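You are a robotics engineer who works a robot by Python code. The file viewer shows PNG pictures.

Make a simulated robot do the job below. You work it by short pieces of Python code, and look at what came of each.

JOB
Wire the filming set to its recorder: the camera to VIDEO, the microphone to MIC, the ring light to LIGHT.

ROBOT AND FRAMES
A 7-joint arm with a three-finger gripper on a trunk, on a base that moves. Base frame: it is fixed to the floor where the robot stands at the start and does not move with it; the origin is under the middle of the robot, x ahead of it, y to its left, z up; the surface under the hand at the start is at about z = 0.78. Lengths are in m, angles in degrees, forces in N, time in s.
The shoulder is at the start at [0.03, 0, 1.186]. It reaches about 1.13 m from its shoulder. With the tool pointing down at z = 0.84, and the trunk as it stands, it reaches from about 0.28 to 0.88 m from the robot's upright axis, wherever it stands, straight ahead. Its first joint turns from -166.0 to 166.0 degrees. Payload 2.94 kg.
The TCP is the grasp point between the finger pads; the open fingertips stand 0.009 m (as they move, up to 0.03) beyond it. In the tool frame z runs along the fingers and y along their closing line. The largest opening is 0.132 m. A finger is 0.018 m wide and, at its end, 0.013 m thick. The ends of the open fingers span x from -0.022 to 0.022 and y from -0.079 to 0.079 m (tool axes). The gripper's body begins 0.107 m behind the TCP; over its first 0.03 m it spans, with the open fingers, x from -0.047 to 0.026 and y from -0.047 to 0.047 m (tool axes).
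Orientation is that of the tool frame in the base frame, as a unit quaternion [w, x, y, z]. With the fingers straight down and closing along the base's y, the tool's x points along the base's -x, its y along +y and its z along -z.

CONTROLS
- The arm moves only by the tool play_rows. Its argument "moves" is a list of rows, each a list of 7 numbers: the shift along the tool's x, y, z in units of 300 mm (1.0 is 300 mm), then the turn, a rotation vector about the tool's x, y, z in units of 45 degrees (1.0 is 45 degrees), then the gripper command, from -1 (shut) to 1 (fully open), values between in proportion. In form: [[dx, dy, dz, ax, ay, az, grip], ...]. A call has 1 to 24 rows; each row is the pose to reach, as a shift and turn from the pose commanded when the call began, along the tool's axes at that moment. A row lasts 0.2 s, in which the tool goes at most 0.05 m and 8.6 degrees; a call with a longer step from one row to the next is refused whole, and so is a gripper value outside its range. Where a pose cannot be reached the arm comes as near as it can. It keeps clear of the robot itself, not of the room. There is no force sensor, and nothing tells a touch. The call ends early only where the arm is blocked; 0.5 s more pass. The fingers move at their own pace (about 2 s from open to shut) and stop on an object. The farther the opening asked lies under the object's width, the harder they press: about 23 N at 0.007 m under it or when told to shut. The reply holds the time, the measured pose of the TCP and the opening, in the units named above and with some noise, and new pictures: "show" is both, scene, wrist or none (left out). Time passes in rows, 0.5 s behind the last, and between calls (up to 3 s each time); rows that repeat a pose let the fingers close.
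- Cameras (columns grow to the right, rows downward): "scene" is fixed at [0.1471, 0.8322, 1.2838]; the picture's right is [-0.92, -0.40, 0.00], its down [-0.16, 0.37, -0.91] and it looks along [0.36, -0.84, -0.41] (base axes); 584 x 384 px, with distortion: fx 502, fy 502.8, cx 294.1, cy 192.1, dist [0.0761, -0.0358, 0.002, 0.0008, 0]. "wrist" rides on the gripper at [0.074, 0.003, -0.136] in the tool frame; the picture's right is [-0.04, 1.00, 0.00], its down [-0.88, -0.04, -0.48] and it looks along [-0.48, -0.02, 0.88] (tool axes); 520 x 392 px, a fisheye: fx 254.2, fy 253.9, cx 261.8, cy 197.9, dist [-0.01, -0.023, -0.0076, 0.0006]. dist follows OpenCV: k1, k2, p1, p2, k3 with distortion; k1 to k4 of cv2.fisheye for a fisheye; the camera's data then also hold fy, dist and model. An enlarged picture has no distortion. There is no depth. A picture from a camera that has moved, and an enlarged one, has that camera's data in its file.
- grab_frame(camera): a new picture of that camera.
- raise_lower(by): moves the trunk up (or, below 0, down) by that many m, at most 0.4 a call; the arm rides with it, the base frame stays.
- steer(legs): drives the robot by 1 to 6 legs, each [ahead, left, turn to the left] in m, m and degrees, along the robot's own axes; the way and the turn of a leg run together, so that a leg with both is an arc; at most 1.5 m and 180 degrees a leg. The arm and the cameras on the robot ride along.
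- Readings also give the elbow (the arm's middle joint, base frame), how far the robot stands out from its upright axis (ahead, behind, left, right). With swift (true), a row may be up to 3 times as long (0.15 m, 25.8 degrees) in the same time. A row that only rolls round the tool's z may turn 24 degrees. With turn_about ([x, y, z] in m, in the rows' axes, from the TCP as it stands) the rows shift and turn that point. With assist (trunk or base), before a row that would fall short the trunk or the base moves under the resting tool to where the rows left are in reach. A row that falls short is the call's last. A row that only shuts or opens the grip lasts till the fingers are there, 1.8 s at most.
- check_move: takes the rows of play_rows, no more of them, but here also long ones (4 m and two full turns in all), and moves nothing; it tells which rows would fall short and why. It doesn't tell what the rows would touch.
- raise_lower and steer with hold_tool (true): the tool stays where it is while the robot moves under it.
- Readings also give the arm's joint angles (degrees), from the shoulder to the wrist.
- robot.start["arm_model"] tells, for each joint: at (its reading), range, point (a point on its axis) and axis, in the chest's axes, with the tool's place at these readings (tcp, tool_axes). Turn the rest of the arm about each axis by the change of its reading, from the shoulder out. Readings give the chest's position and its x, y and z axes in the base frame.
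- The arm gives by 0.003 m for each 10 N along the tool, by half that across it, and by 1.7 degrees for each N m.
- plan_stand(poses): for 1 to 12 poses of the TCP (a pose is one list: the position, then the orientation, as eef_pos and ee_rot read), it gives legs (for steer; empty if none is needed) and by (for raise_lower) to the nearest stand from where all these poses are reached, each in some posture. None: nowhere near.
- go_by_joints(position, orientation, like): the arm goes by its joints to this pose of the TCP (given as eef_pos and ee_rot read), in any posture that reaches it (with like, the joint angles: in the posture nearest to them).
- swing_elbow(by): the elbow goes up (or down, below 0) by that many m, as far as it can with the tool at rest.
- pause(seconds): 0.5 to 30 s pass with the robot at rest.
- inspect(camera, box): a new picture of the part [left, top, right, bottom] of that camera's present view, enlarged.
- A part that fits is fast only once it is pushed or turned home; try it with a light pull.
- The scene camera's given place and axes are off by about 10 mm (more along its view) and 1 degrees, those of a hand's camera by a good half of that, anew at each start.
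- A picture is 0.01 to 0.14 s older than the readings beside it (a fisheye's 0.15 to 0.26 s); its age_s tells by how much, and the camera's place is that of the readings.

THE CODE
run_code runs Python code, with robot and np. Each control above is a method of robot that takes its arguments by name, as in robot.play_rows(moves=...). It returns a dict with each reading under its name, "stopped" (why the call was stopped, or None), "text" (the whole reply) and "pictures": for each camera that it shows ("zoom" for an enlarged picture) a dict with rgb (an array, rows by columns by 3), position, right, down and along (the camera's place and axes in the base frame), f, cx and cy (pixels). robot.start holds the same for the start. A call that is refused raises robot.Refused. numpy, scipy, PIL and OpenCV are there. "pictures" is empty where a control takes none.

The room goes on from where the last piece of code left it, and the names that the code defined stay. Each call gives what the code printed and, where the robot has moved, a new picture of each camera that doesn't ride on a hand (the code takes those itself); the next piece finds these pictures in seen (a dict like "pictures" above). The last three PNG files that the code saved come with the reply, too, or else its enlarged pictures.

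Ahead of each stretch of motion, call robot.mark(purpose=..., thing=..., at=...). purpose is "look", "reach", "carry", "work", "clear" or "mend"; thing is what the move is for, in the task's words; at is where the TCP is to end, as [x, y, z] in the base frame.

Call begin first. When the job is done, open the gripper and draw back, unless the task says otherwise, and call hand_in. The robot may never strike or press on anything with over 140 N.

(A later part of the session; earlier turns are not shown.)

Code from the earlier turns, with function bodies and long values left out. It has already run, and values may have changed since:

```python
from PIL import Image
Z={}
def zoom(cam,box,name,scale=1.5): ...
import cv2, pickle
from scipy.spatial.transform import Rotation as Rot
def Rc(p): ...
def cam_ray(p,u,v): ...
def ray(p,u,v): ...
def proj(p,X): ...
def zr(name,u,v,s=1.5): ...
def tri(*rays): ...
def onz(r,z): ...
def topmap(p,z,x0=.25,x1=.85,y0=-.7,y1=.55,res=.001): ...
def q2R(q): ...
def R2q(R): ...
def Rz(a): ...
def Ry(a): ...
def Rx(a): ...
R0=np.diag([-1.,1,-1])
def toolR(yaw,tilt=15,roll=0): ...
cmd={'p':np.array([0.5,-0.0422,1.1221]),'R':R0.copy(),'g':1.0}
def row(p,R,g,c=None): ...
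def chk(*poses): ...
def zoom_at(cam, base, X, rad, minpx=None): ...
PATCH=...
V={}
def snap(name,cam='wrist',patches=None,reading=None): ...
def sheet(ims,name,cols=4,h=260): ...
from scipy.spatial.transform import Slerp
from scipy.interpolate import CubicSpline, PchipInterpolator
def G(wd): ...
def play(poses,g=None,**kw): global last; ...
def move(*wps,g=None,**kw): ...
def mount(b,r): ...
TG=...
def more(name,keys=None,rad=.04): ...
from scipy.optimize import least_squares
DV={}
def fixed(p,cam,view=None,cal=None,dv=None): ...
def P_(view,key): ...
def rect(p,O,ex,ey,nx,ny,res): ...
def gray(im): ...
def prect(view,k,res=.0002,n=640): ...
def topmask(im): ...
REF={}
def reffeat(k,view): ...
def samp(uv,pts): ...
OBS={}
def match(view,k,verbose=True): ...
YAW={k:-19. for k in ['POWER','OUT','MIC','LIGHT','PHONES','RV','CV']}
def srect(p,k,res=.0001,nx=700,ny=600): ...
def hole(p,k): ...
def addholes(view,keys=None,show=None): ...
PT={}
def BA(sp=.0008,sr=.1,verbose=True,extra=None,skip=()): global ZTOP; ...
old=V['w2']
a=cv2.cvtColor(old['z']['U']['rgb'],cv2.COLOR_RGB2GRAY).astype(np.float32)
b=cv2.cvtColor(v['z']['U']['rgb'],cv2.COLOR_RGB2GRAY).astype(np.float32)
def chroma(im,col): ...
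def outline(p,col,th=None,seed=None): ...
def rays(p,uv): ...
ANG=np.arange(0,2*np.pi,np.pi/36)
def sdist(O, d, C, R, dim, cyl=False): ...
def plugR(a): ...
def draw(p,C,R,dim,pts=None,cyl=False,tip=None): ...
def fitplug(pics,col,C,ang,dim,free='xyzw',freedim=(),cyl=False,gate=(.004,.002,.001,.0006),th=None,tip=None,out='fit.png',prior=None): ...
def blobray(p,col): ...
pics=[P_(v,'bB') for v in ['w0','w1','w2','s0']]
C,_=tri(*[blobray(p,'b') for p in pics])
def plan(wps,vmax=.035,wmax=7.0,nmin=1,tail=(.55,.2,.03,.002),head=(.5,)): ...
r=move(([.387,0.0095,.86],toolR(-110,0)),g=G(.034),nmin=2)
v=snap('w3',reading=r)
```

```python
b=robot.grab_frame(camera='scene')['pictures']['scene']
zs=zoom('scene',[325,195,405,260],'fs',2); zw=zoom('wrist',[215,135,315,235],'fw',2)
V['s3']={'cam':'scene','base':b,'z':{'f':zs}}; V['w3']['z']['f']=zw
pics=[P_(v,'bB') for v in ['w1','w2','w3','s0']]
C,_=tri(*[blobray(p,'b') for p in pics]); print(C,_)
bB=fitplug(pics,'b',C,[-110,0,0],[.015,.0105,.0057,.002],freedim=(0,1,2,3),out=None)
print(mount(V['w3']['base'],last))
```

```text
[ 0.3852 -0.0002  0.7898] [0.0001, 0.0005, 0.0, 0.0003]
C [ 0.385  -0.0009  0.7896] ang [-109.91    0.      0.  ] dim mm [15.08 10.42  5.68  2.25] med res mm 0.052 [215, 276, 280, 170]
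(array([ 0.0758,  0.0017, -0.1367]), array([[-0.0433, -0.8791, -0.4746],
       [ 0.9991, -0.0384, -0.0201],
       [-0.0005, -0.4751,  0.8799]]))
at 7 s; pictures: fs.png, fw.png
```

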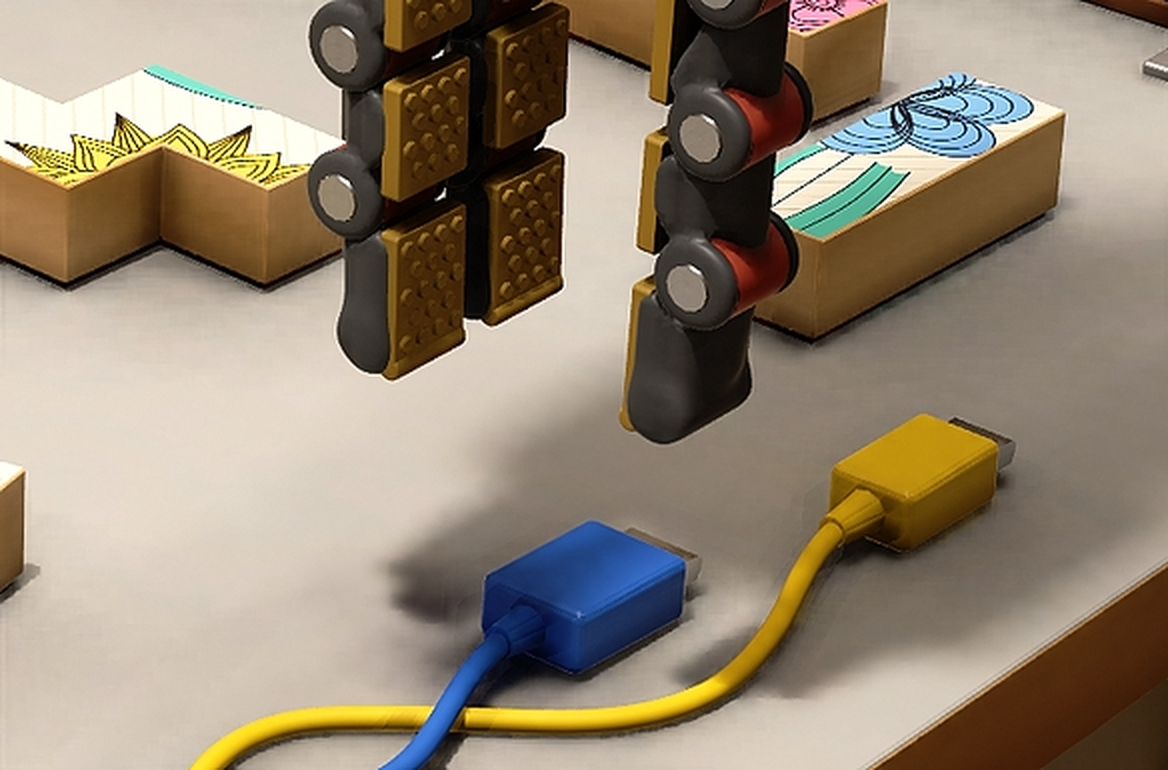

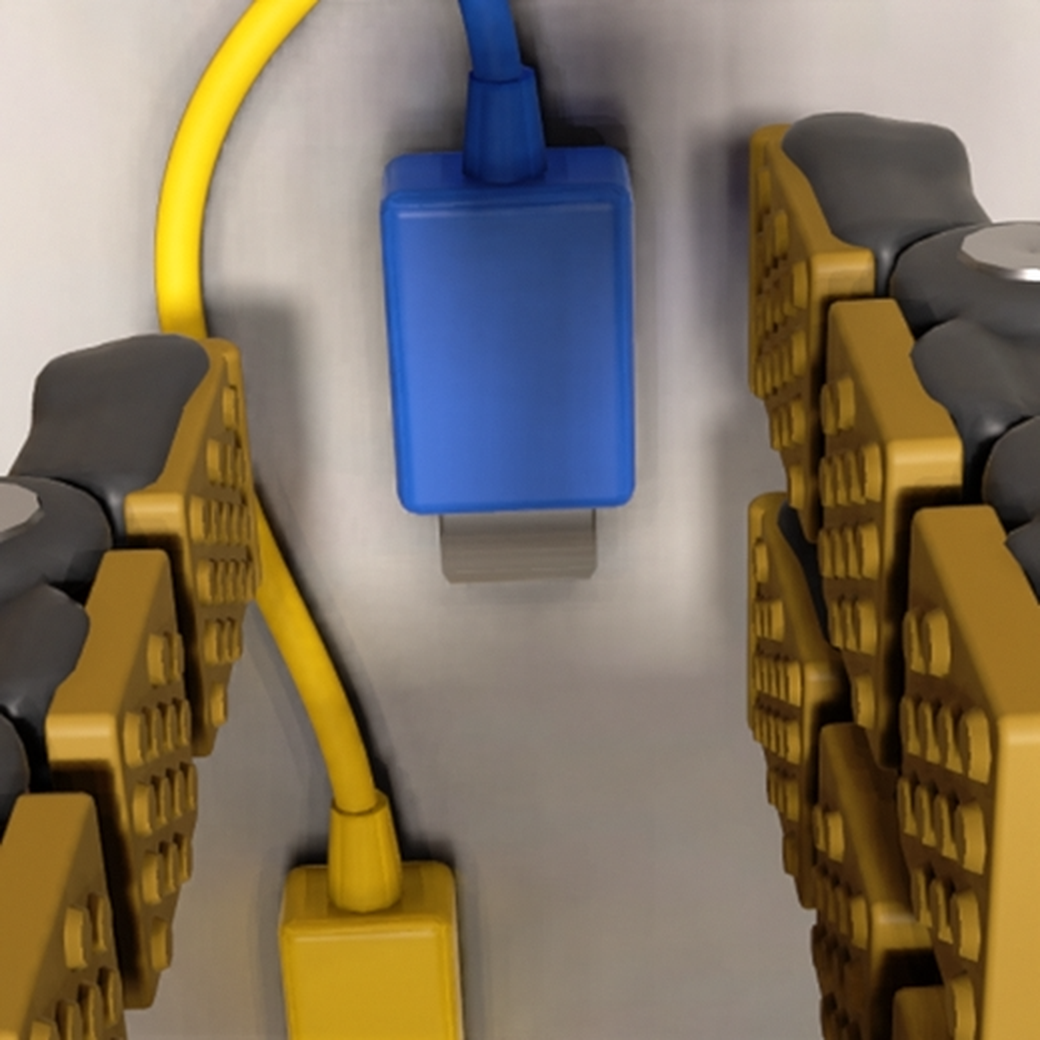

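```python
def R_(view,key,u,v,s=2): return ray(P_(view,key),(u+.5)/s-.5,(v+.5)/s-.5)
MP=np.array([.074,.003,-.136]); MR=Rot.from_matrix([mount(V[k]['base'],V[k]['reading'])[1] for k in ['w0','w1','w2','w3']]).mean().as_matrix()
def toolpose(view,corr=True):
    b=V[view]['base']; q=fixed(b,'wrist',view if corr else None,np.zeros(6)) ; R=Rc(q)@MR.T; return q['position']-R@MP,R
p,R=toolpose('w3'); print(p,cmd['p'],Rot.from_matrix(R@cmd['R'].T).as_rotvec(degrees=True))
for k in ['w0','w1','w2']: print(toolpose(k,False)[0],toolpose(k)[0])
for n,a,b_ in [('rear tip',(391,379),(762,126)),('thumb tip',(627,430),(228,340)),('front tip',(492,324),(762,496)),('rear top',(392,237),(845,256))]:
    X,e=tri(R_('s3','f',*a),R_('w3','f',*b_)); print(n,X,e,'tool',R.T@(X-p))
print('plug in tool',R.T@(bB[0]-p))
```

```text
[0.3867 0.0094 0.8619] [0.387  0.0095 0.86  ] [-0.1035  0.0455  0.2254]
[ 0.5006 -0.0423  1.1221] [ 0.5006 -0.0424  1.1226]
[ 0.434  -0.      1.0241] [0.4355 0.0001 1.0214]
[0.3832 0.0206 0.902 ] [0.3865 0.021  0.905 ]
rear tip [0.4119 0.0232 0.8359] [0.0002, 0.0002] tool [0.0215 0.019  0.026 ]
thumb tip [0.3731 0.0223 0.8347] [0.0002, 0.0002] tool [ 0.0076 -0.0171  0.0272]
front tip [ 0.4031 -0.0015  0.836 ] [0.0001, 0.0001] tool [-0.0047  0.0192  0.0259]
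rear top [0.4136 0.0222 0.8606] [0.0003, 0.0003] tool [0.0211 0.021  0.0013]
plug in tool [-0.0101  0.0019  0.0723]
at 7 s; pictures: none, as the robot has not moved
```

```python
Rg=toolR(-110.1,0)
pg=cmd['p']+cmd['R']@np.array([-0.0011,0.001,0.048])
robot.mark(purpose='reach',thing='blue video cable plug',at=list(pg))
ps=plan([(pg,Rg)],vmax=.02,tail=(.55,.2,.03))
r=play(ps+[ps[-1]],g=[cmd['g']]*len(ps)+[G(.012)])
v=snap('w4',reading=r); more('w4',['POWER','OUT','MIC'])
HB=[218,135,308,225]
v['z']['h']=zoom('wrist',HB,'h',1.5)
V['s4']={'cam':'scene','base':robot.grab_frame(camera='scene')['pictures']['scene'],'z':{'f':zoom('scene',[325,205,405,270],'fs',2)}}
```

```text
t 9.2 n 7 pos [0.386, 0.0062, 0.8145] err mm [-1.6 -1.9  2.5] deg [-0.07  0.09 -0.1 ] w 0.0209 stopped None q [-1.0, 9.0, 50.4, 111.7, -0.3, 8.7, 111.5] chest 1.1857
at 9 s; pictures: scene, h.png, fs.png
```

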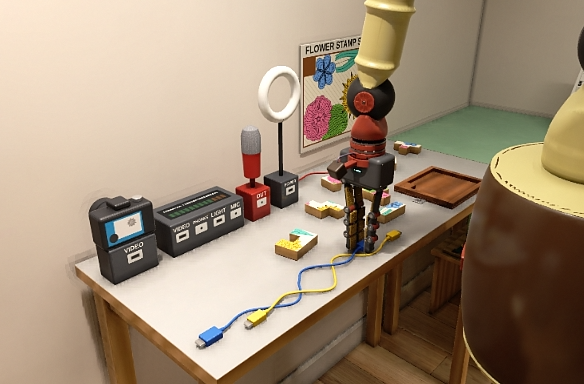

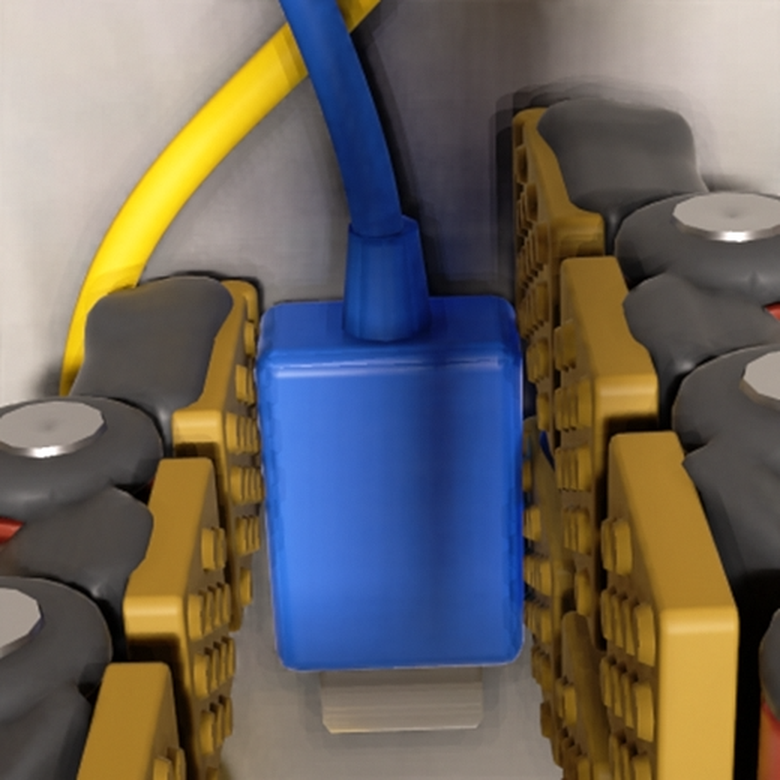

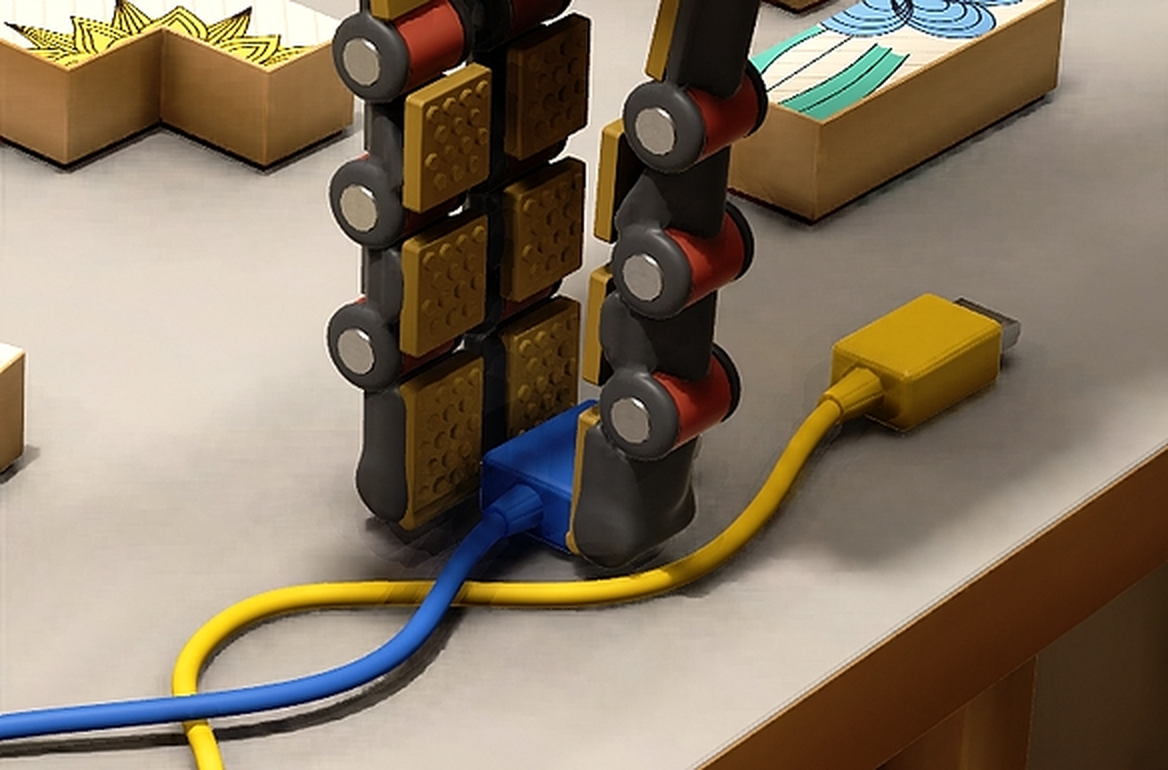

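```python
for k in REF: match('w4',k,False)
addholes('w4'); V['w1']['s']=4; BA()
pics=[P_(v,'bB') for v in ['w1','w2','w3','s0']]
C,_=tri(*[blobray(p,'b') for p in pics])
bB=fitplug(pics,'b',C,[-110,0,0],[.015,.0105,.0057,.002],freedim=(0,1,2,3),out=None); DIMb=bB[2]
f1=fitplug([P_('w4','h')],'b',bB[0],bB[1],DIMb,free='xyw',gate=(.002,.001,.0006),out=None)
f1=fitplug([P_('w4','h')],'b',bB[0],bB[1],DIMb,free='xyzwpr',gate=(.002,.001,.0006),out=None)
f2=fitplug([P_('w4','h'),P_('s4','f')],'b',bB[0],bB[1],DIMb,free='xyzwpr',gate=(.001,.0006,.0004))
p,R=toolpose('w4'); print(p,toolpose('w4',False)[0],cmd['p'])
print('plug in tool',R.T@(f2[0]-p),Rot.from_matrix(R0.T@R.T@plugR(f2[1])).as_rotvec(degrees=True))
```

```text
w4 POWER [386.1 361.7] [-0.5 -1.4] [144.  71.] [177. 273.] 90.0
wrist [ 0.03  1.96  2.34 -0.07 -0.1   0.13] sd [0.73 2.34 4.05 0.07 0.24 0.43]
scene [-5.38 -1.74 -6.26 -0.05 -1.14 -0.25] sd [7.52 4.27 3.62 0.03 0.45 0.2 ]
ztop 0.8053 0.0047
s0 [0. 0. 0. 0. 0. 0.] res mm med 0.039 max 0.14 n 159
w0 [-0.05  0.    0.07 -0.02 -0.06 -0.06] res mm med 0.038 max 0.16 n 163
w1 [ 2.25 -0.31 -2.86 -0.04  0.11 -0.12] res mm med 0.043 max 0.12 n 108
w2 [ 0.03 -0.59  3.76  0.47 -0.01  1.74] res mm med 0.024 max 0.16 n 95
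w3 [-0.49 -1.01  0.03  0.03 -0.01  0.02] res mm med 0.027 max 0.1 n 94
w4 [ 0.38  1.01  0.04  0.   -0.02  0.03] res mm med 0.018 max 0.15 n 60
('CV', 0) [0.7269 0.2572 0.823 ]
('LIGHT', 0) [0.6666 0.08   0.823 ]
('MIC', 0) [0.6524 0.0384 0.823 ]
('OUT', 0) [ 0.6285 -0.0317  0.8229]
('PHONES', 0) [0.6808 0.1217 0.8231]
('POWER', 0) [ 0.5995 -0.117   0.8231]
('RV', 0) [0.695  0.1634 0.823 ]
C [ 0.3844 -0.001   0.7897] ang [-110.09    0.      0.  ] dim mm [15.07 10.42  5.69  2.25] med res mm 0.05 [215, 276, 280, 170]
C [ 0.3847 -0.0011  0.7897] ang [-110.71    0.      0.  ] dim mm [15.07 10.42  5.69  2.25] med res mm 0.069 [356]
C [ 0.3849 -0.0007  0.7907] ang [-110.79    1.05   -0.49] dim mm [15.07 10.42  5.69  2.25] med res mm 0.039 [355]
C [ 0.3848 -0.0007  0.7905] ang [-110.84    1.03   -0.67] dim mm [15.07 10.42  5.69  2.25] med res mm 0.044 [355, 33]
[0.3874 0.0073 0.8127] [0.3869 0.0063 0.8127] [0.3876 0.0081 0.812 ]
plug in tool [-0.0084  0.0004  0.0222] [-0.6843  1.0775 -0.5834]
at 9 s; pictures: fit.png
```

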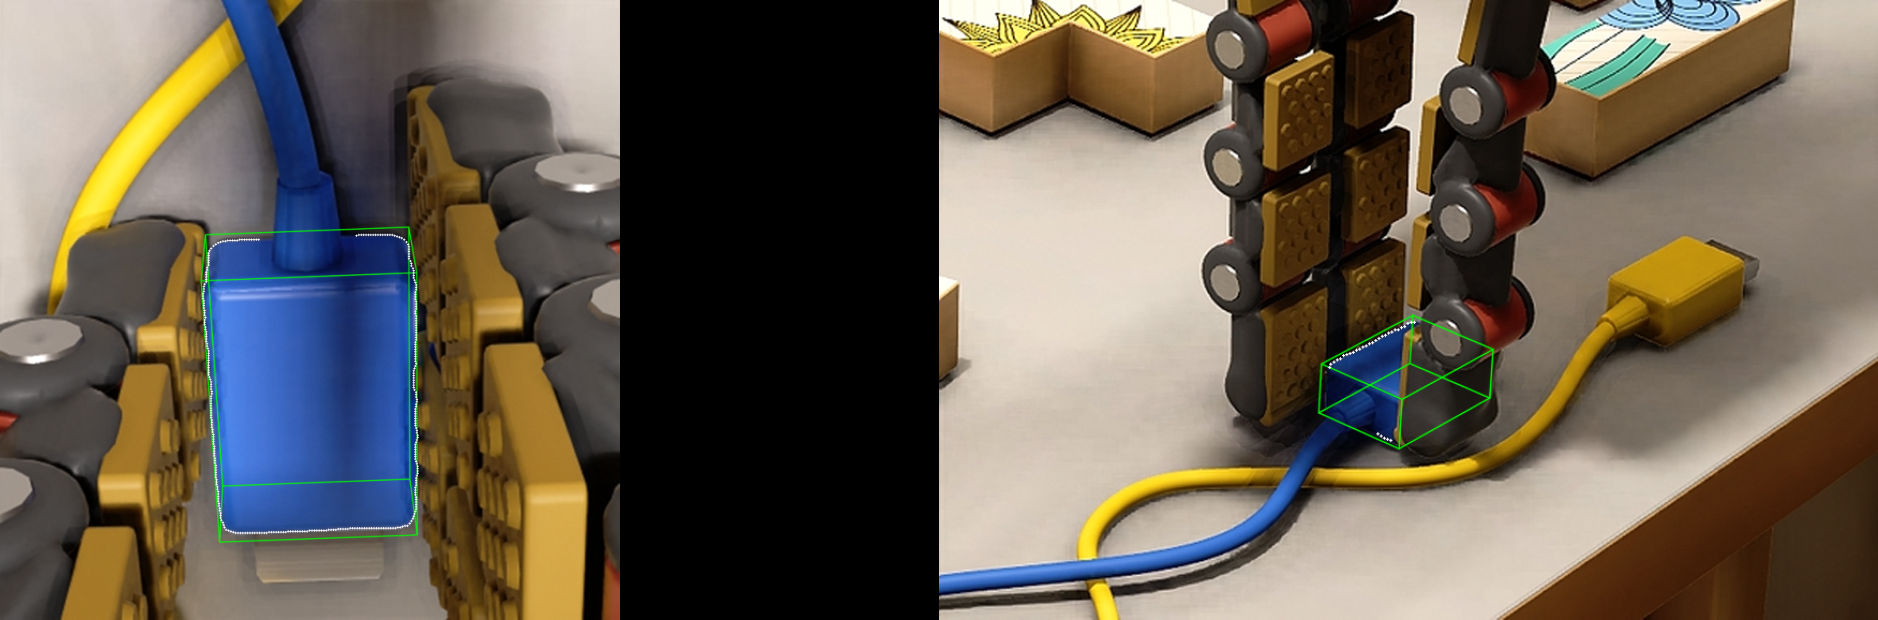

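```python
for k in YAW: TG[k]=list(PT[(k,0)]); YAW[k]=-18.8
def inhand(view,f):
    p,R=toolpose(view); return R.T@(f[0]-p),R.T@plugR(f[1])
HAND=inhand('w4',f2)
OFF=np.array([-.0003,-.0005,.0013])
def tool_for(k,gap,half=.015,dz=0,dl=0):
    # gap: from the housing's front to the socket's face
    Rp=Rz(YAW[k]); C=np.array(TG[k])-Rp[:,0]*(gap+half)+[0,0,dz]+Rp[:,1]*dl
    R=Rp@HAND[1].T; return C-R@HAND[0]-OFF,R
pre=tool_for('RV',.030); print(pre[0])
robot.mark(purpose='carry',thing='blue video cable plug to recorder VIDEO',at=list(pre[0]))
r=move((cmd['p']+[.002,.008,.035],toolR(-109,0)),([.43,.08,.895],toolR(-85,0)),([.53,.18,.895],toolR(-45,0)),(pre[0]+[-.03,.01,.012],toolR(-21,0)),pre,vmax=.032)
def look(name,keys,patch=('U','Zp','L','I'),rad=.03):
    v=snap(name,reading=last,patches={k:PATCH[k] for k in patch}); more(name,keys,rad)
    v['cmd']=(cmd['p'].copy(),cmd['R'].copy())
    v['z']['h']=robot.inspect(camera='wrist',box=HB)['pictures']['zoom']
    for k in patch: match(name,k,False)
    return v
v=look('w5',['RV','CV','PHONES','LIGHT','MIC','OUT'])
Image.fromarray(v['base']['rgb']).resize((1040,784),Image.LANCZOS).save('w.png')
sheet(addholes('w5'),'a.png',cols=3)
zoom('wrist',[205,140,325,260],'h',1.5);
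```

```text
[0.6441 0.1806 0.8437]
t 13.5 n 19 pos [0.6417, 0.1796, 0.8453] err mm [-2.4 -1.   1.6] deg [-0.13  0.17 -0.09] w 0.0209 stopped None q [-16.4, 33.8, 32.6, 76.8, -0.3, 35.3, 34.9] chest 1.1845
w5 OUT [361.3 296.2] [-4.3 -3.6] [51. 48.] [182. 282.] 90.0
w5 MIC [354.6 295.3] [-2.5 -3.4] [48. 50.] [182. 282.] 90.0
w5 LIGHT [353.  296.1] [-1.9 -3.7] [137.  60.] [183. 283.] 90.0
w5 RV [348.5 294.5] [ 0.5 -2.9] [157.  59.] [183. 282.] 90.0
w5 CV [346.1 293.8] [ 3.2 -3.1] [160.  65.] [180. 280.] 90.0
at 14 s; pictures: scene, w.png, a.png, h.png
```

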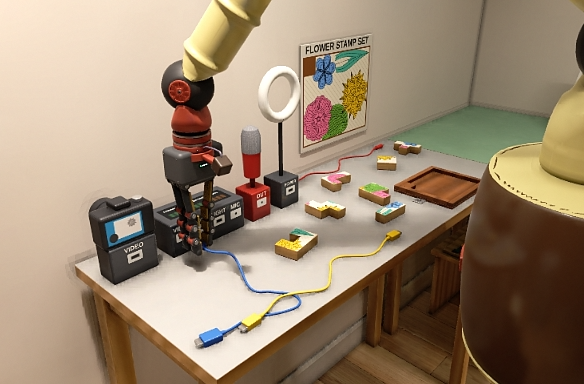

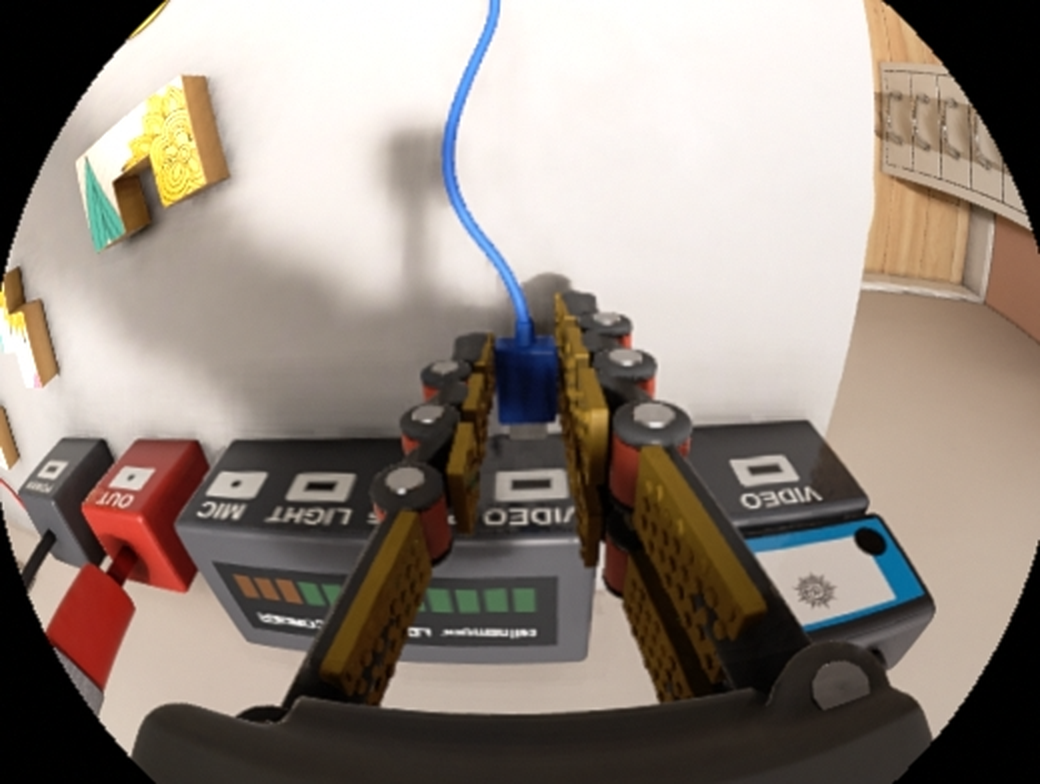

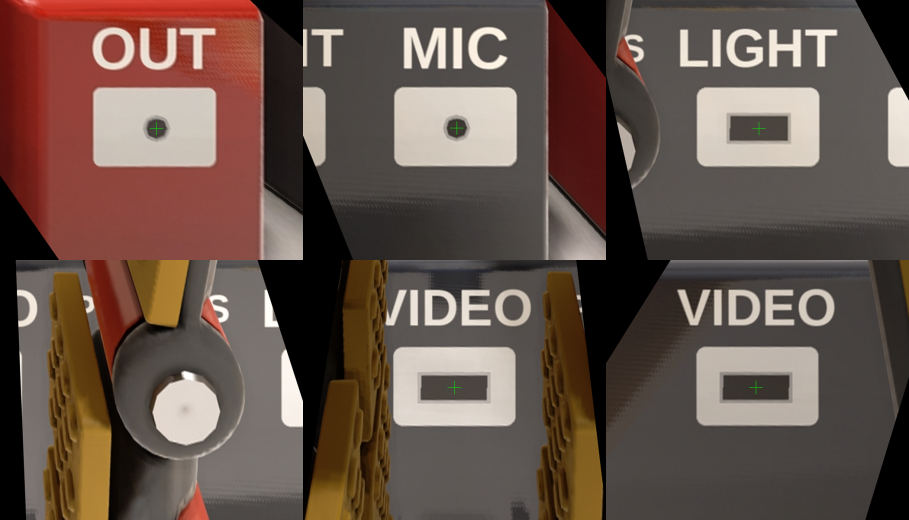

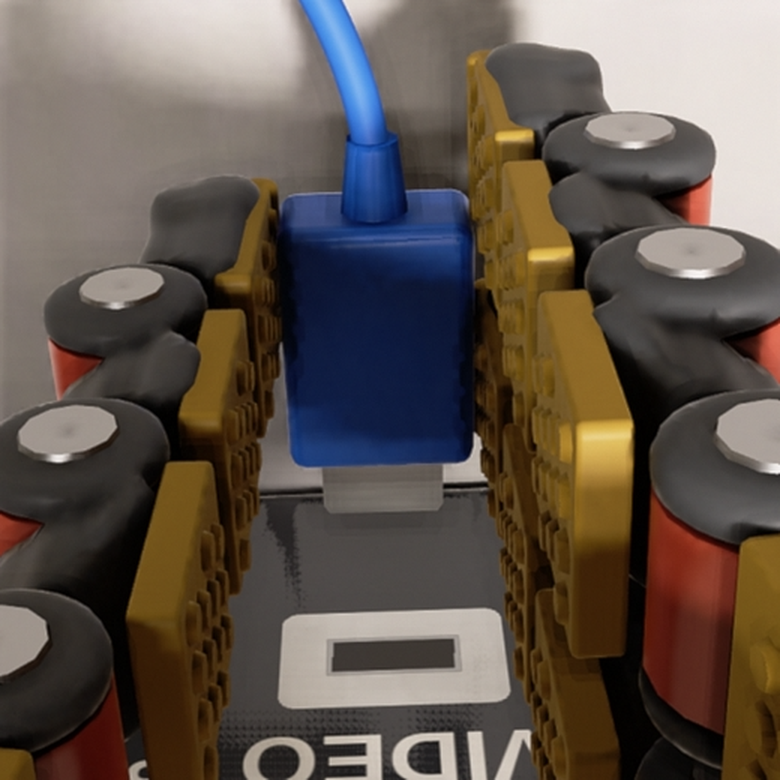

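```python
from scipy.ndimage import map_coordinates
def outline(p,col,th=None):
    c=chroma(p['rgb'],col); th=th or {'b':22,'y':70,'r':25}[col]
    cs,_=cv2.findContours((c>th).astype(np.uint8),cv2.RETR_EXTERNAL,cv2.CHAIN_APPROX_NONE)
    out=[];H,W=c.shape; t=np.arange(-5,5.01,.25)
    for x in cs:
        if len(x)<75: continue
        q=x[:,0].astype(float); T=np.roll(q,-4,0)-np.roll(q,4,0); T/=np.linalg.norm(T,axis=1)[:,None]+1e-9; N=np.c_[T[:,1],-T[:,0]]
        for a,n in zip(q[::2],N[::2]):
            if min(a)<6 or a[0]>W-7 or a[1]>H-7: continue
            s=map_coordinates(c,[a[1]+t*n[1],a[0]+t*n[0]],order=1)
            if s[0]<s[-1]: s=s[::-1]; n=-n
            m=(s[4]+s[-5])/2; k=np.where((s[:-1]>=m)&(s[1:]<m))[0]
            if len(k)==0: continue
            k=k[np.abs(k-20).argmin()]; out.append(a+n*(t[k]+.25*(s[k]-m)/(s[k]-s[k+1])))
    return np.array(out)
BA(sp=.001,sr=.08)
for k in YAW: TG[k]=list(PT[(k,0)])
pics=[P_(v,'bB') for v in ['w1','w2','w3','s0']]
C,_=tri(*[blobray(p,'b') for p in pics])
bB=fitplug(pics,'b',C,[-110,0,0],[.015,.0105,.0057,.002],freedim=(0,1,2,3),out=None); DIMb=bB[2]
f2=fitplug([P_('w4','h'),P_('s4','f')],'b',bB[0],bB[1],DIMb,free='xyzwpr',gate=(.002,.001,.0006,.0004),out=None)
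HAND=inhand('w4',f2); print(HAND[0])
def eul(R): return Rot.from_matrix(R).as_euler('ZYX',degrees=True)
def held(view,col,dim,k=None,cyl=False,free='xyzwpr',tip=None,extra=(),th=None,gate=(.002,.001,.0006,.0004)):
    p,R=toolpose(view); f=fitplug([P_(view,'h')]+list(extra),col,p+R@HAND[0],eul(R@HAND[1]),dim,free=free,gate=gate,cyl=cyl,tip=tip,th=th)
    h=inhand(view,f); print('in hand',h[0].round(4),Rot.from_matrix(R0.T@h[1]).as_rotvec(degrees=True).round(2),'visual-cmd mm',((p-cmd['p'])*1000).round(1),Rot.from_matrix(R@cmd['R'].T).as_rotvec(degrees=True).round(2))
    if k:
        F=f[0]+plugR(f[1])[:,0]*dim[0]; print('front vs socket (along,left,up) mm',(Rz(YAW[k]).T@(F-TG[k])*1000).round(2),'ang',(f[1]-[YAW[k],0,0]).round(2))
    return f,h
f,h=held('w5','b',DIMb,'RV',tip=(.009,.007,.00225))
d=np.array(TG['RV'])-TG['MIC']; print(np.degrees(np.arctan2(d[1],d[0]))-90)
```

```text
wrist [-0.14  2.18  2.21 -0.05 -0.05  0.06] sd [0.69 2.32 4.08 0.05 0.13 0.22]
scene [-4.02 -2.16 -6.01 -0.05 -1.21 -0.28] sd [3.52 4.32 3.18 0.03 0.23 0.1 ]
ztop 0.8059 0.0048
s0 [0. 0. 0. 0. 0. 0.] res mm med 0.041 max 0.19 n 159
w0 [-0.04  0.15  0.17 -0.02 -0.06 -0.07] res mm med 0.043 max 0.19 n 163
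w1 [ 2.17 -0.26 -2.71 -0.05  0.1  -0.14] res mm med 0.043 max 0.11 n 108
w2 [-0.06 -0.67  3.98  0.45 -0.01  1.73] res mm med 0.024 max 0.12 n 95
w3 [-0.5  -1.02  0.28  0.02 -0.    0.01] res mm med 0.027 max 0.11 n 94
w4 [ 0.39  1.03  0.3  -0.01 -0.01  0.01] res mm med 0.018 max 0.15 n 60
w5 [ 0.01 -0.15 -0.64  0.03  0.03  0.04] res mm med 0.01 max 0.12 n 32
('CV', 0) [0.7263 0.2574 0.8236]
('LIGHT', 0) [0.6663 0.0803 0.8235]
('MIC', 0) [0.6521 0.0387 0.8236]
('OUT', 0) [ 0.6283 -0.0313  0.8236]
('PHONES', 0) [0.6804 0.122  0.8236]
('POWER', 0) [ 0.5994 -0.1167  0.8236]
('RV', 0) [0.6945 0.1637 0.8236]
C [ 0.3843 -0.001   0.7902] ang [-110.05    0.      0.  ] dim mm [14.97 10.35  5.66  1.99] med res mm 0.051 [210, 278, 282, 173]
C [ 0.3848 -0.0008  0.7911] ang [-110.55    1.09   -0.31] dim mm [14.97 10.35  5.66  1.99] med res mm 0.039 [357, 41]
[-0.0085  0.0004  0.0219]
C [0.6521 0.1776 0.8214] ang [-19.28  -2.36  -0.01] dim mm [14.97 10.35  5.66  1.99] med res mm 0.022 [249]
in hand [-0.0089  0.0002  0.0229] [-0.42 -1.42 -0.94] visual-cmd mm [-1.  -0.4  0.4] [-0.24  0.22 -0.12]
front vs socket (along,left,up) mm [-29.7   -0.66  -1.62] ang [-0.48 -2.36 -0.01]
-18.71990818286237
at 14 s; pictures: fit.png
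```

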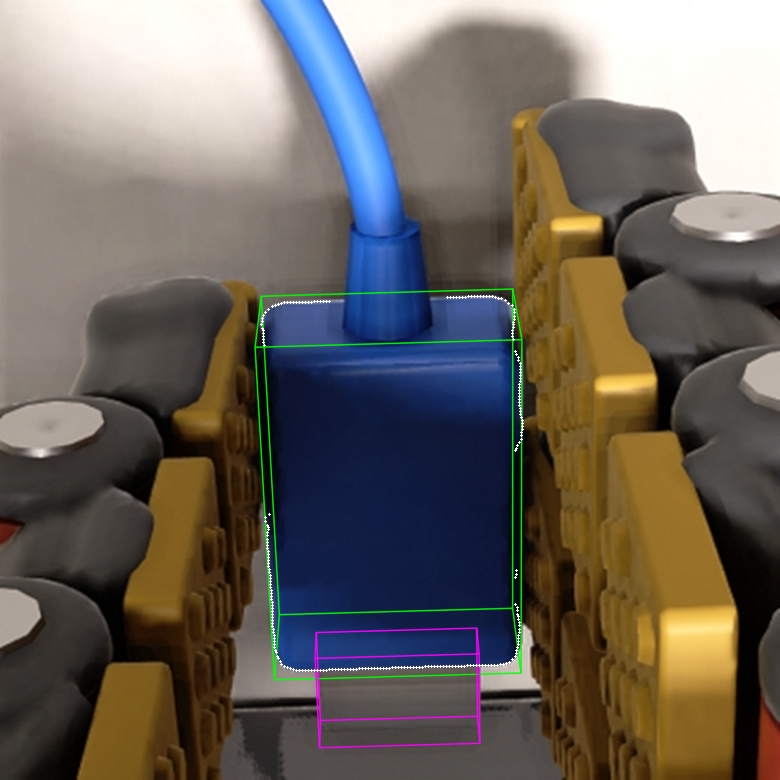

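```python
def sview(name,X,rad=.05):
    b=robot.grab_frame(camera='scene')['pictures']['scene']
    V[name]={'cam':'scene','base':b,'z':{'f':zoom_at('scene',fixed(b,'scene'),X,rad)}}; return P_(name,'f')
s5=sview('s5',f[0])
f,h=held('w5','b',DIMb,'RV',tip=(.009,.007,.00225),extra=[s5],th=14)
sheet([draw(P_(v,'bB'),bB[0],plugR(bB[1]),DIMb,tip=(.008,.007,.00225)) for v in ['w1','s0']],'a.png',cols=2,h=620)
a=V['w4']['z']['h']['rgb'];b=V['w5']['z']['h']['rgb']
o=np.dstack([gray(a),gray(b),gray(b)])[170:510,140:380]; Image.fromarray(o).resize((720,1020),Image.BICUBIC).save('b.png')
```

```text
C [0.6519 0.1777 0.8218] ang [-19.31  -1.51  -0.07] dim mm [14.97 10.35  5.66  1.99] med res mm 0.027 [272, 34]
in hand [-0.0088  0.0003  0.0226] [-0.48 -0.57 -0.97] visual-cmd mm [-1.  -0.4  0.4] [-0.24  0.22 -0.12]
front vs socket (along,left,up) mm [-29.87  -0.65  -1.47] ang [-0.51 -1.51 -0.07]
at 14 s; pictures: fit.png, a.png, b.png
```

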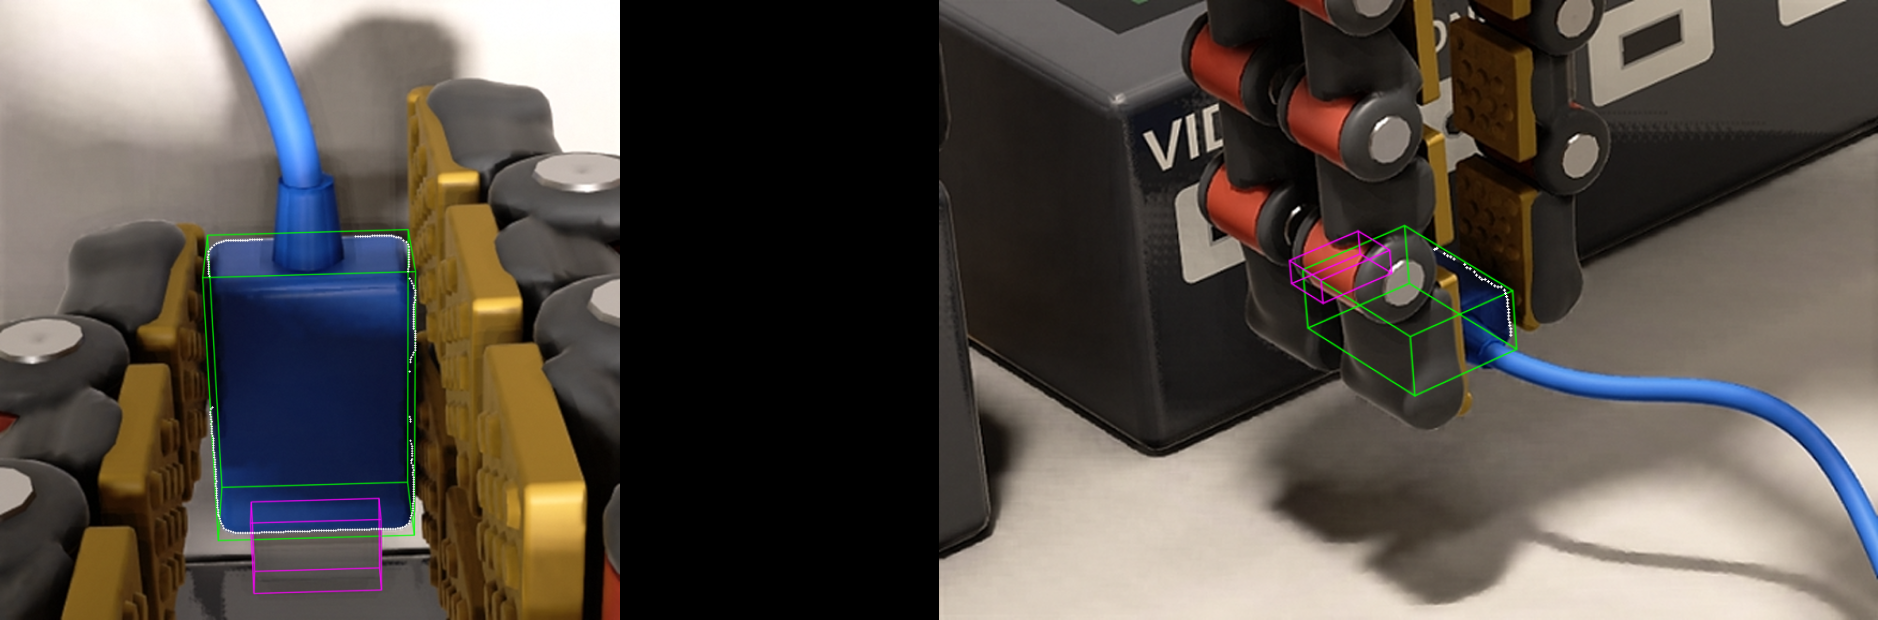

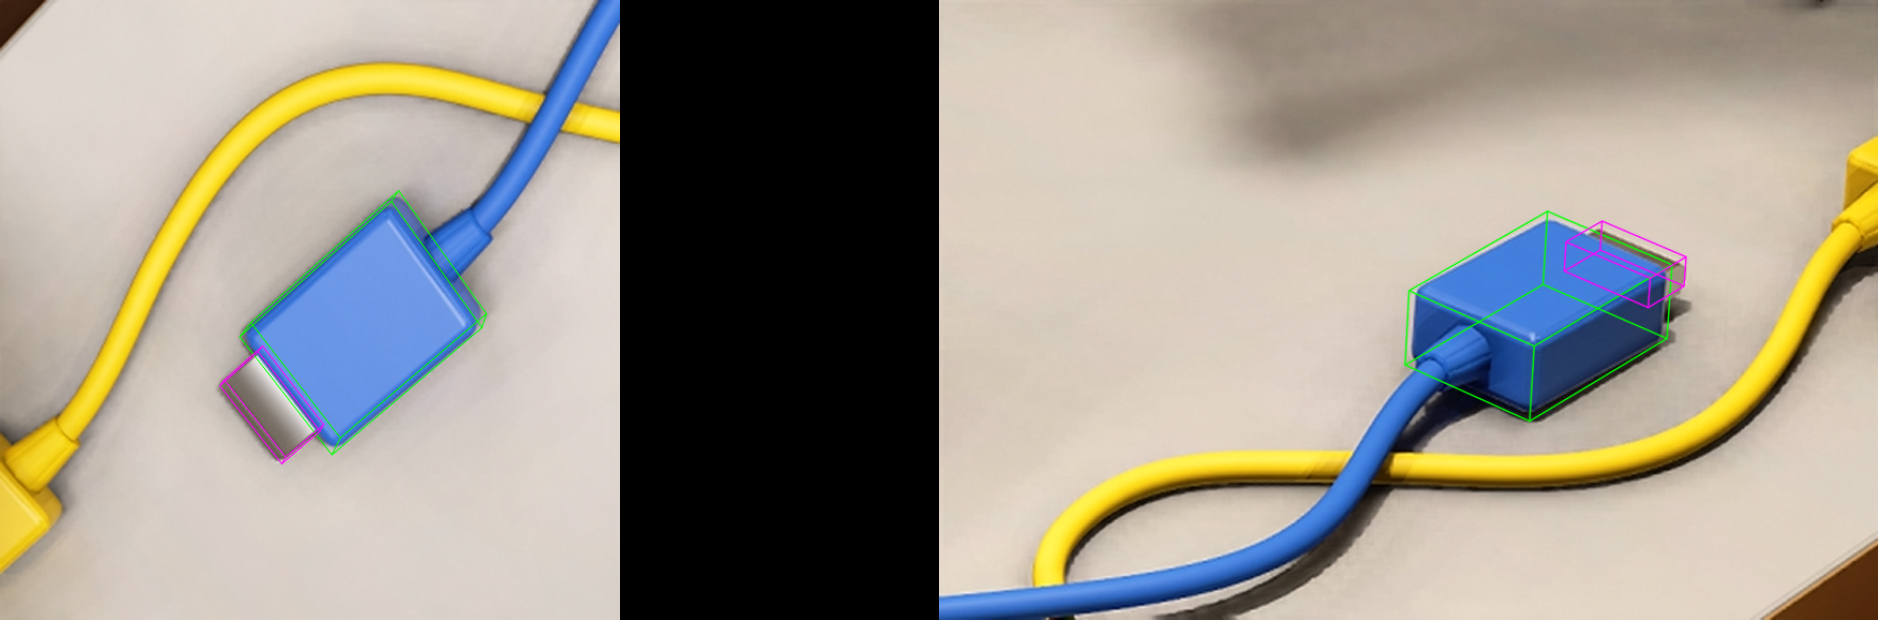

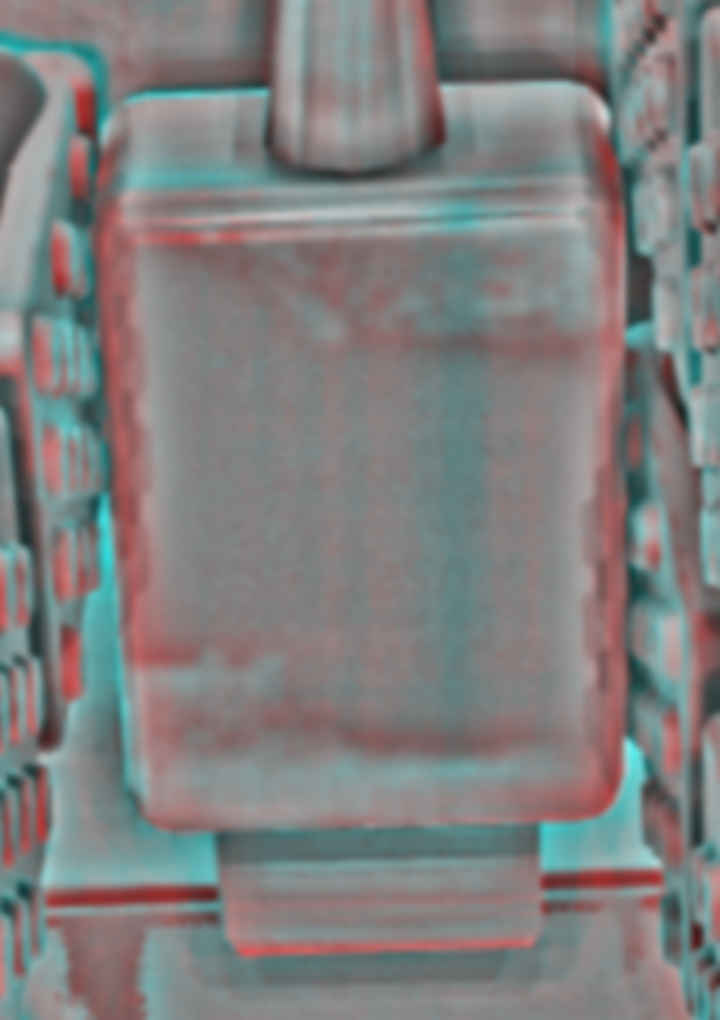

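```python
HAND=(np.array([-.0087,.0003,.0224]),R0@Rot.from_rotvec([-.45,0,-.8],degrees=True).as_matrix())
def setoff(view):
    global OFF,OFFR
    p,R=toolpose(view); c=V[view]['cmd']; OFF=p-c[0]; OFFR=R@c[1].T
def tool_for(k,gap,half=.015,dz=0,dl=0,roll=0):
    Rp=Rz(YAW[k]); C=np.array(TG[k])-Rp[:,0]*(gap+half)+[0,0,dz]+Rp[:,1]*dl
    R=Rp@Rx(roll)@HAND[1].T; return C-R@HAND[0]-OFF,OFFR.T@R
for k in YAW: YAW[k]=-18.75
setoff('w5')
t=tool_for('RV',.011); print(t[0]-cmd['p'])
robot.mark(purpose='carry',thing='blue video cable plug to recorder VIDEO',at=list(t[0]))
r=move(t,vmax=.012,tail=(.4,.05,.002))
def pnp(view,keys):
    # pose of one view against the fixed map
    ob=[o for o in OBS if o[0]==view and o[1:] in PT]
    X=np.array([PT[o[1:]] for o in ob]);D=np.array([OBS[o] for o in ob]); w_=np.array([4. if o[1] in YAW else 1. for o in ob])
    def f(x):
        q=fixed(V[view]['base'],'wrist',None,None,x); d=D@Rc(q).T; e=X-q['position']
        return np.r_[(np.cross(d,e/np.linalg.norm(e,axis=1)[:,None])*w_[:,None]).ravel()/.0007,x[:3]/.0015,x[3:]/np.radians(.1)]
    s=least_squares(f,np.zeros(6),x_scale=.001,loss='soft_l1',f_scale=2); DV[view]=s.x
    q=fixed(V[view]['base'],'wrist',view); e=np.linalg.norm(np.cross(D@Rc(q).T,X-q['position']),axis=1)
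    print(view,'dv',(s.x*np.r_[[1000]*3,[57.3]*3]).round(2),'res mm',{k:round(1000*np.median([x for x,o in zip(e,ob) if o[1]==k]),2) for k in set(o[1] for o in ob)})
def rel(view,k,half=.015):
    p,R=toolpose(view); Rp=R@HAND[1]; F=p+R@HAND[0]+Rp[:,0]*half
    print('front vs socket (along,left,up) mm',(Rz(YAW[k]).T@(F-TG[k])*1000).round(2),'ang',(eul(Rp)-[YAW[k],0,0]).round(2),'visual-cmd',((p-V[view]['cmd'][0])*1000).round(2))
v=look('w6',['RV','CV','LIGHT','MIC','OUT']); addholes('w6'); pnp('w6',None); rel('w6','RV')
zoom('wrist',[220,165,310,255],'h',1.5);
```

```text
[ 0.0184 -0.0059  0.0019]
t 14.6 n 5 pos [0.6604, 0.1742, 0.8462] err mm [-2.  -0.5  0.6] deg [-0.23  0.18 -0.11] w 0.0209 stopped None q [-15.2, 36.2, 31.0, 73.9, 0.7, 38.2, 32.6] chest 1.1845
w6 OUT [350.8 296.8] [-5.5 -4.4] [49. 50.] [181. 281.] 90.0
w6 MIC [349. 297.] [-3.2 -4.8] [51. 49.] [181. 282.] 90.0
w6 LIGHT [347.5 296.4] [-2.5 -4.4] [136.  59.] [182. 283.] 90.0
w6 CV [340.8 293.3] [ 3.5 -3.9] [161.  65.] [179. 281.] 90.0
w6 dv [ 0.77 -0.62 -0.63 -0.    0.22  0.  ] res mm {'LIGHT': np.float64(0.02), 'MIC': np.float64(0.02), 'U': np.float64(0.02), 'OUT': np.float64(0.05), 'CV': np.float64(0.01)}
front vs socket (along,left,up) mm [-10.8    0.16  -0.17] ang [-0.11  0.11 -0.01] visual-cmd [-0.67 -0.28  0.32]
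at 15 s; pictures: scene, h.png
```

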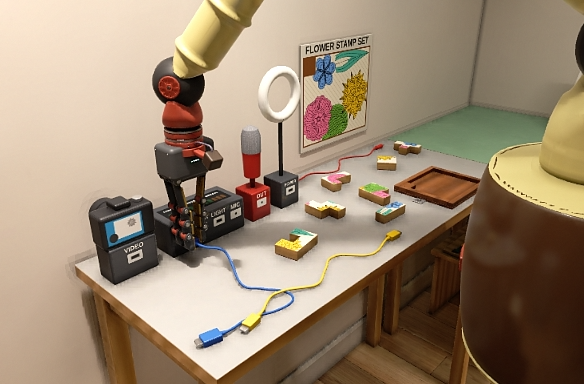

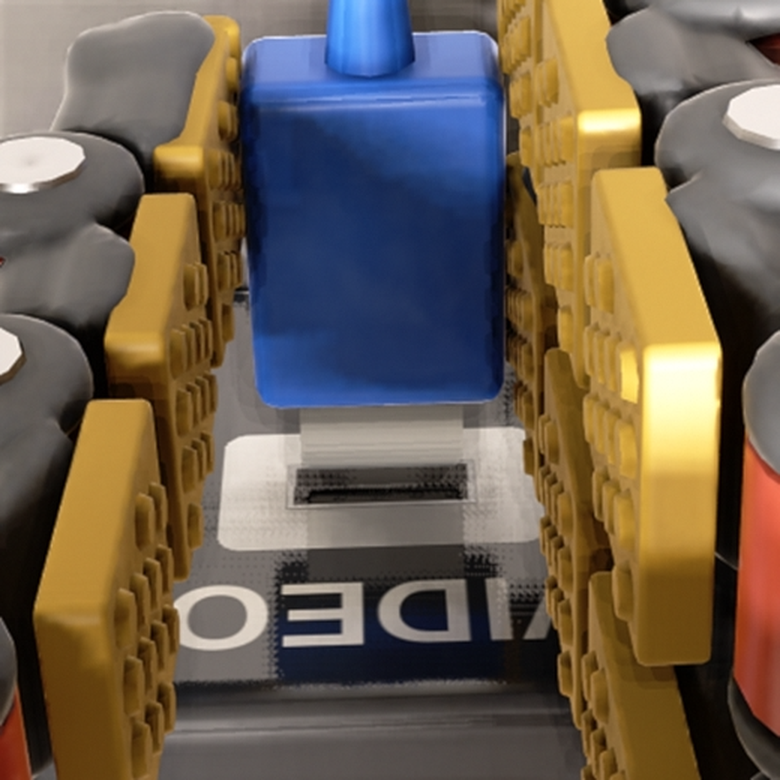

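```python
setoff('w6')
t=tool_for('RV',-.0007); t=(t[0],cmd['R'])
robot.mark(purpose='work',thing='blue video cable plug into recorder VIDEO',at=list(t[0]))
r=move(t,vmax=.003,tail=(.5,.1,.002))
v=look('w7',['RV','CV','LIGHT','MIC','OUT']); addholes('w7'); pnp('w7',None); rel('w7','RV')
f,h=held('w7','b',DIMb,'RV',free='xyw',th=14)
zoom('wrist',[220,165,310,255],'h',1.5); Image.fromarray(sview('s7',f[0],.06)['rgb']).resize((1168,770),Image.LANCZOS).save('s.png')
```

```text
t 16.1 n 7 pos [0.6674, 0.1711, 0.8475] err mm [-5.8  0.2  1.8] deg [-0.16  0.63 -0.22] w 0.0209 stopped None q [-14.6, 37.6, 30.3, 72.3, 1.1, 39.7, 31.7] chest 1.1853
w7 OUT [364.3 300.4] [-5.7 -4.8] [50. 47.] [182. 281.] 90.0
w7 MIC [362.9 302.6] [-3.6 -5.3] [49. 47.] [282. 182.] 0.0
w7 LIGHT [360.1 302.1] [-2.5 -5. ] [137.  61.] [282. 182.] -0.0
w7 CV [353.8 304.8] [ 3.6 -4.3] [157.  61.] [182. 281.] 90.0
w7 dv [ 0.74  0.43 -0.03  0.08  0.05 -0.01] res mm {'LIGHT': np.float64(0.04), 'MIC': np.float64(0.06), 'U': np.float64(0.02), 'OUT': np.float64(0.03), 'CV': np.float64(0.0)}
front vs socket (along,left,up) mm [-3.98 -0.34  0.5 ] ang [-0.    0.42 -0.04] visual-cmd [-5.05  0.86  1.  ]
C [0.6764 0.1695 0.8243] ang [-18.79   0.42  -0.04] dim mm [14.97 10.35  5.66  1.99] med res mm 0.038 [248]
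in hand [-0.0087  0.0003  0.0224] [-0.45 -0.   -0.84] visual-cmd mm [-5.   0.9  1. ] [-0.14  0.64 -0.12]
front vs socket (along,left,up) mm [-3.99 -0.39  0.5 ] ang [-0.04  0.42 -0.04]
at 16 s; pictures: scene, fit.png, h.png, s.png
```

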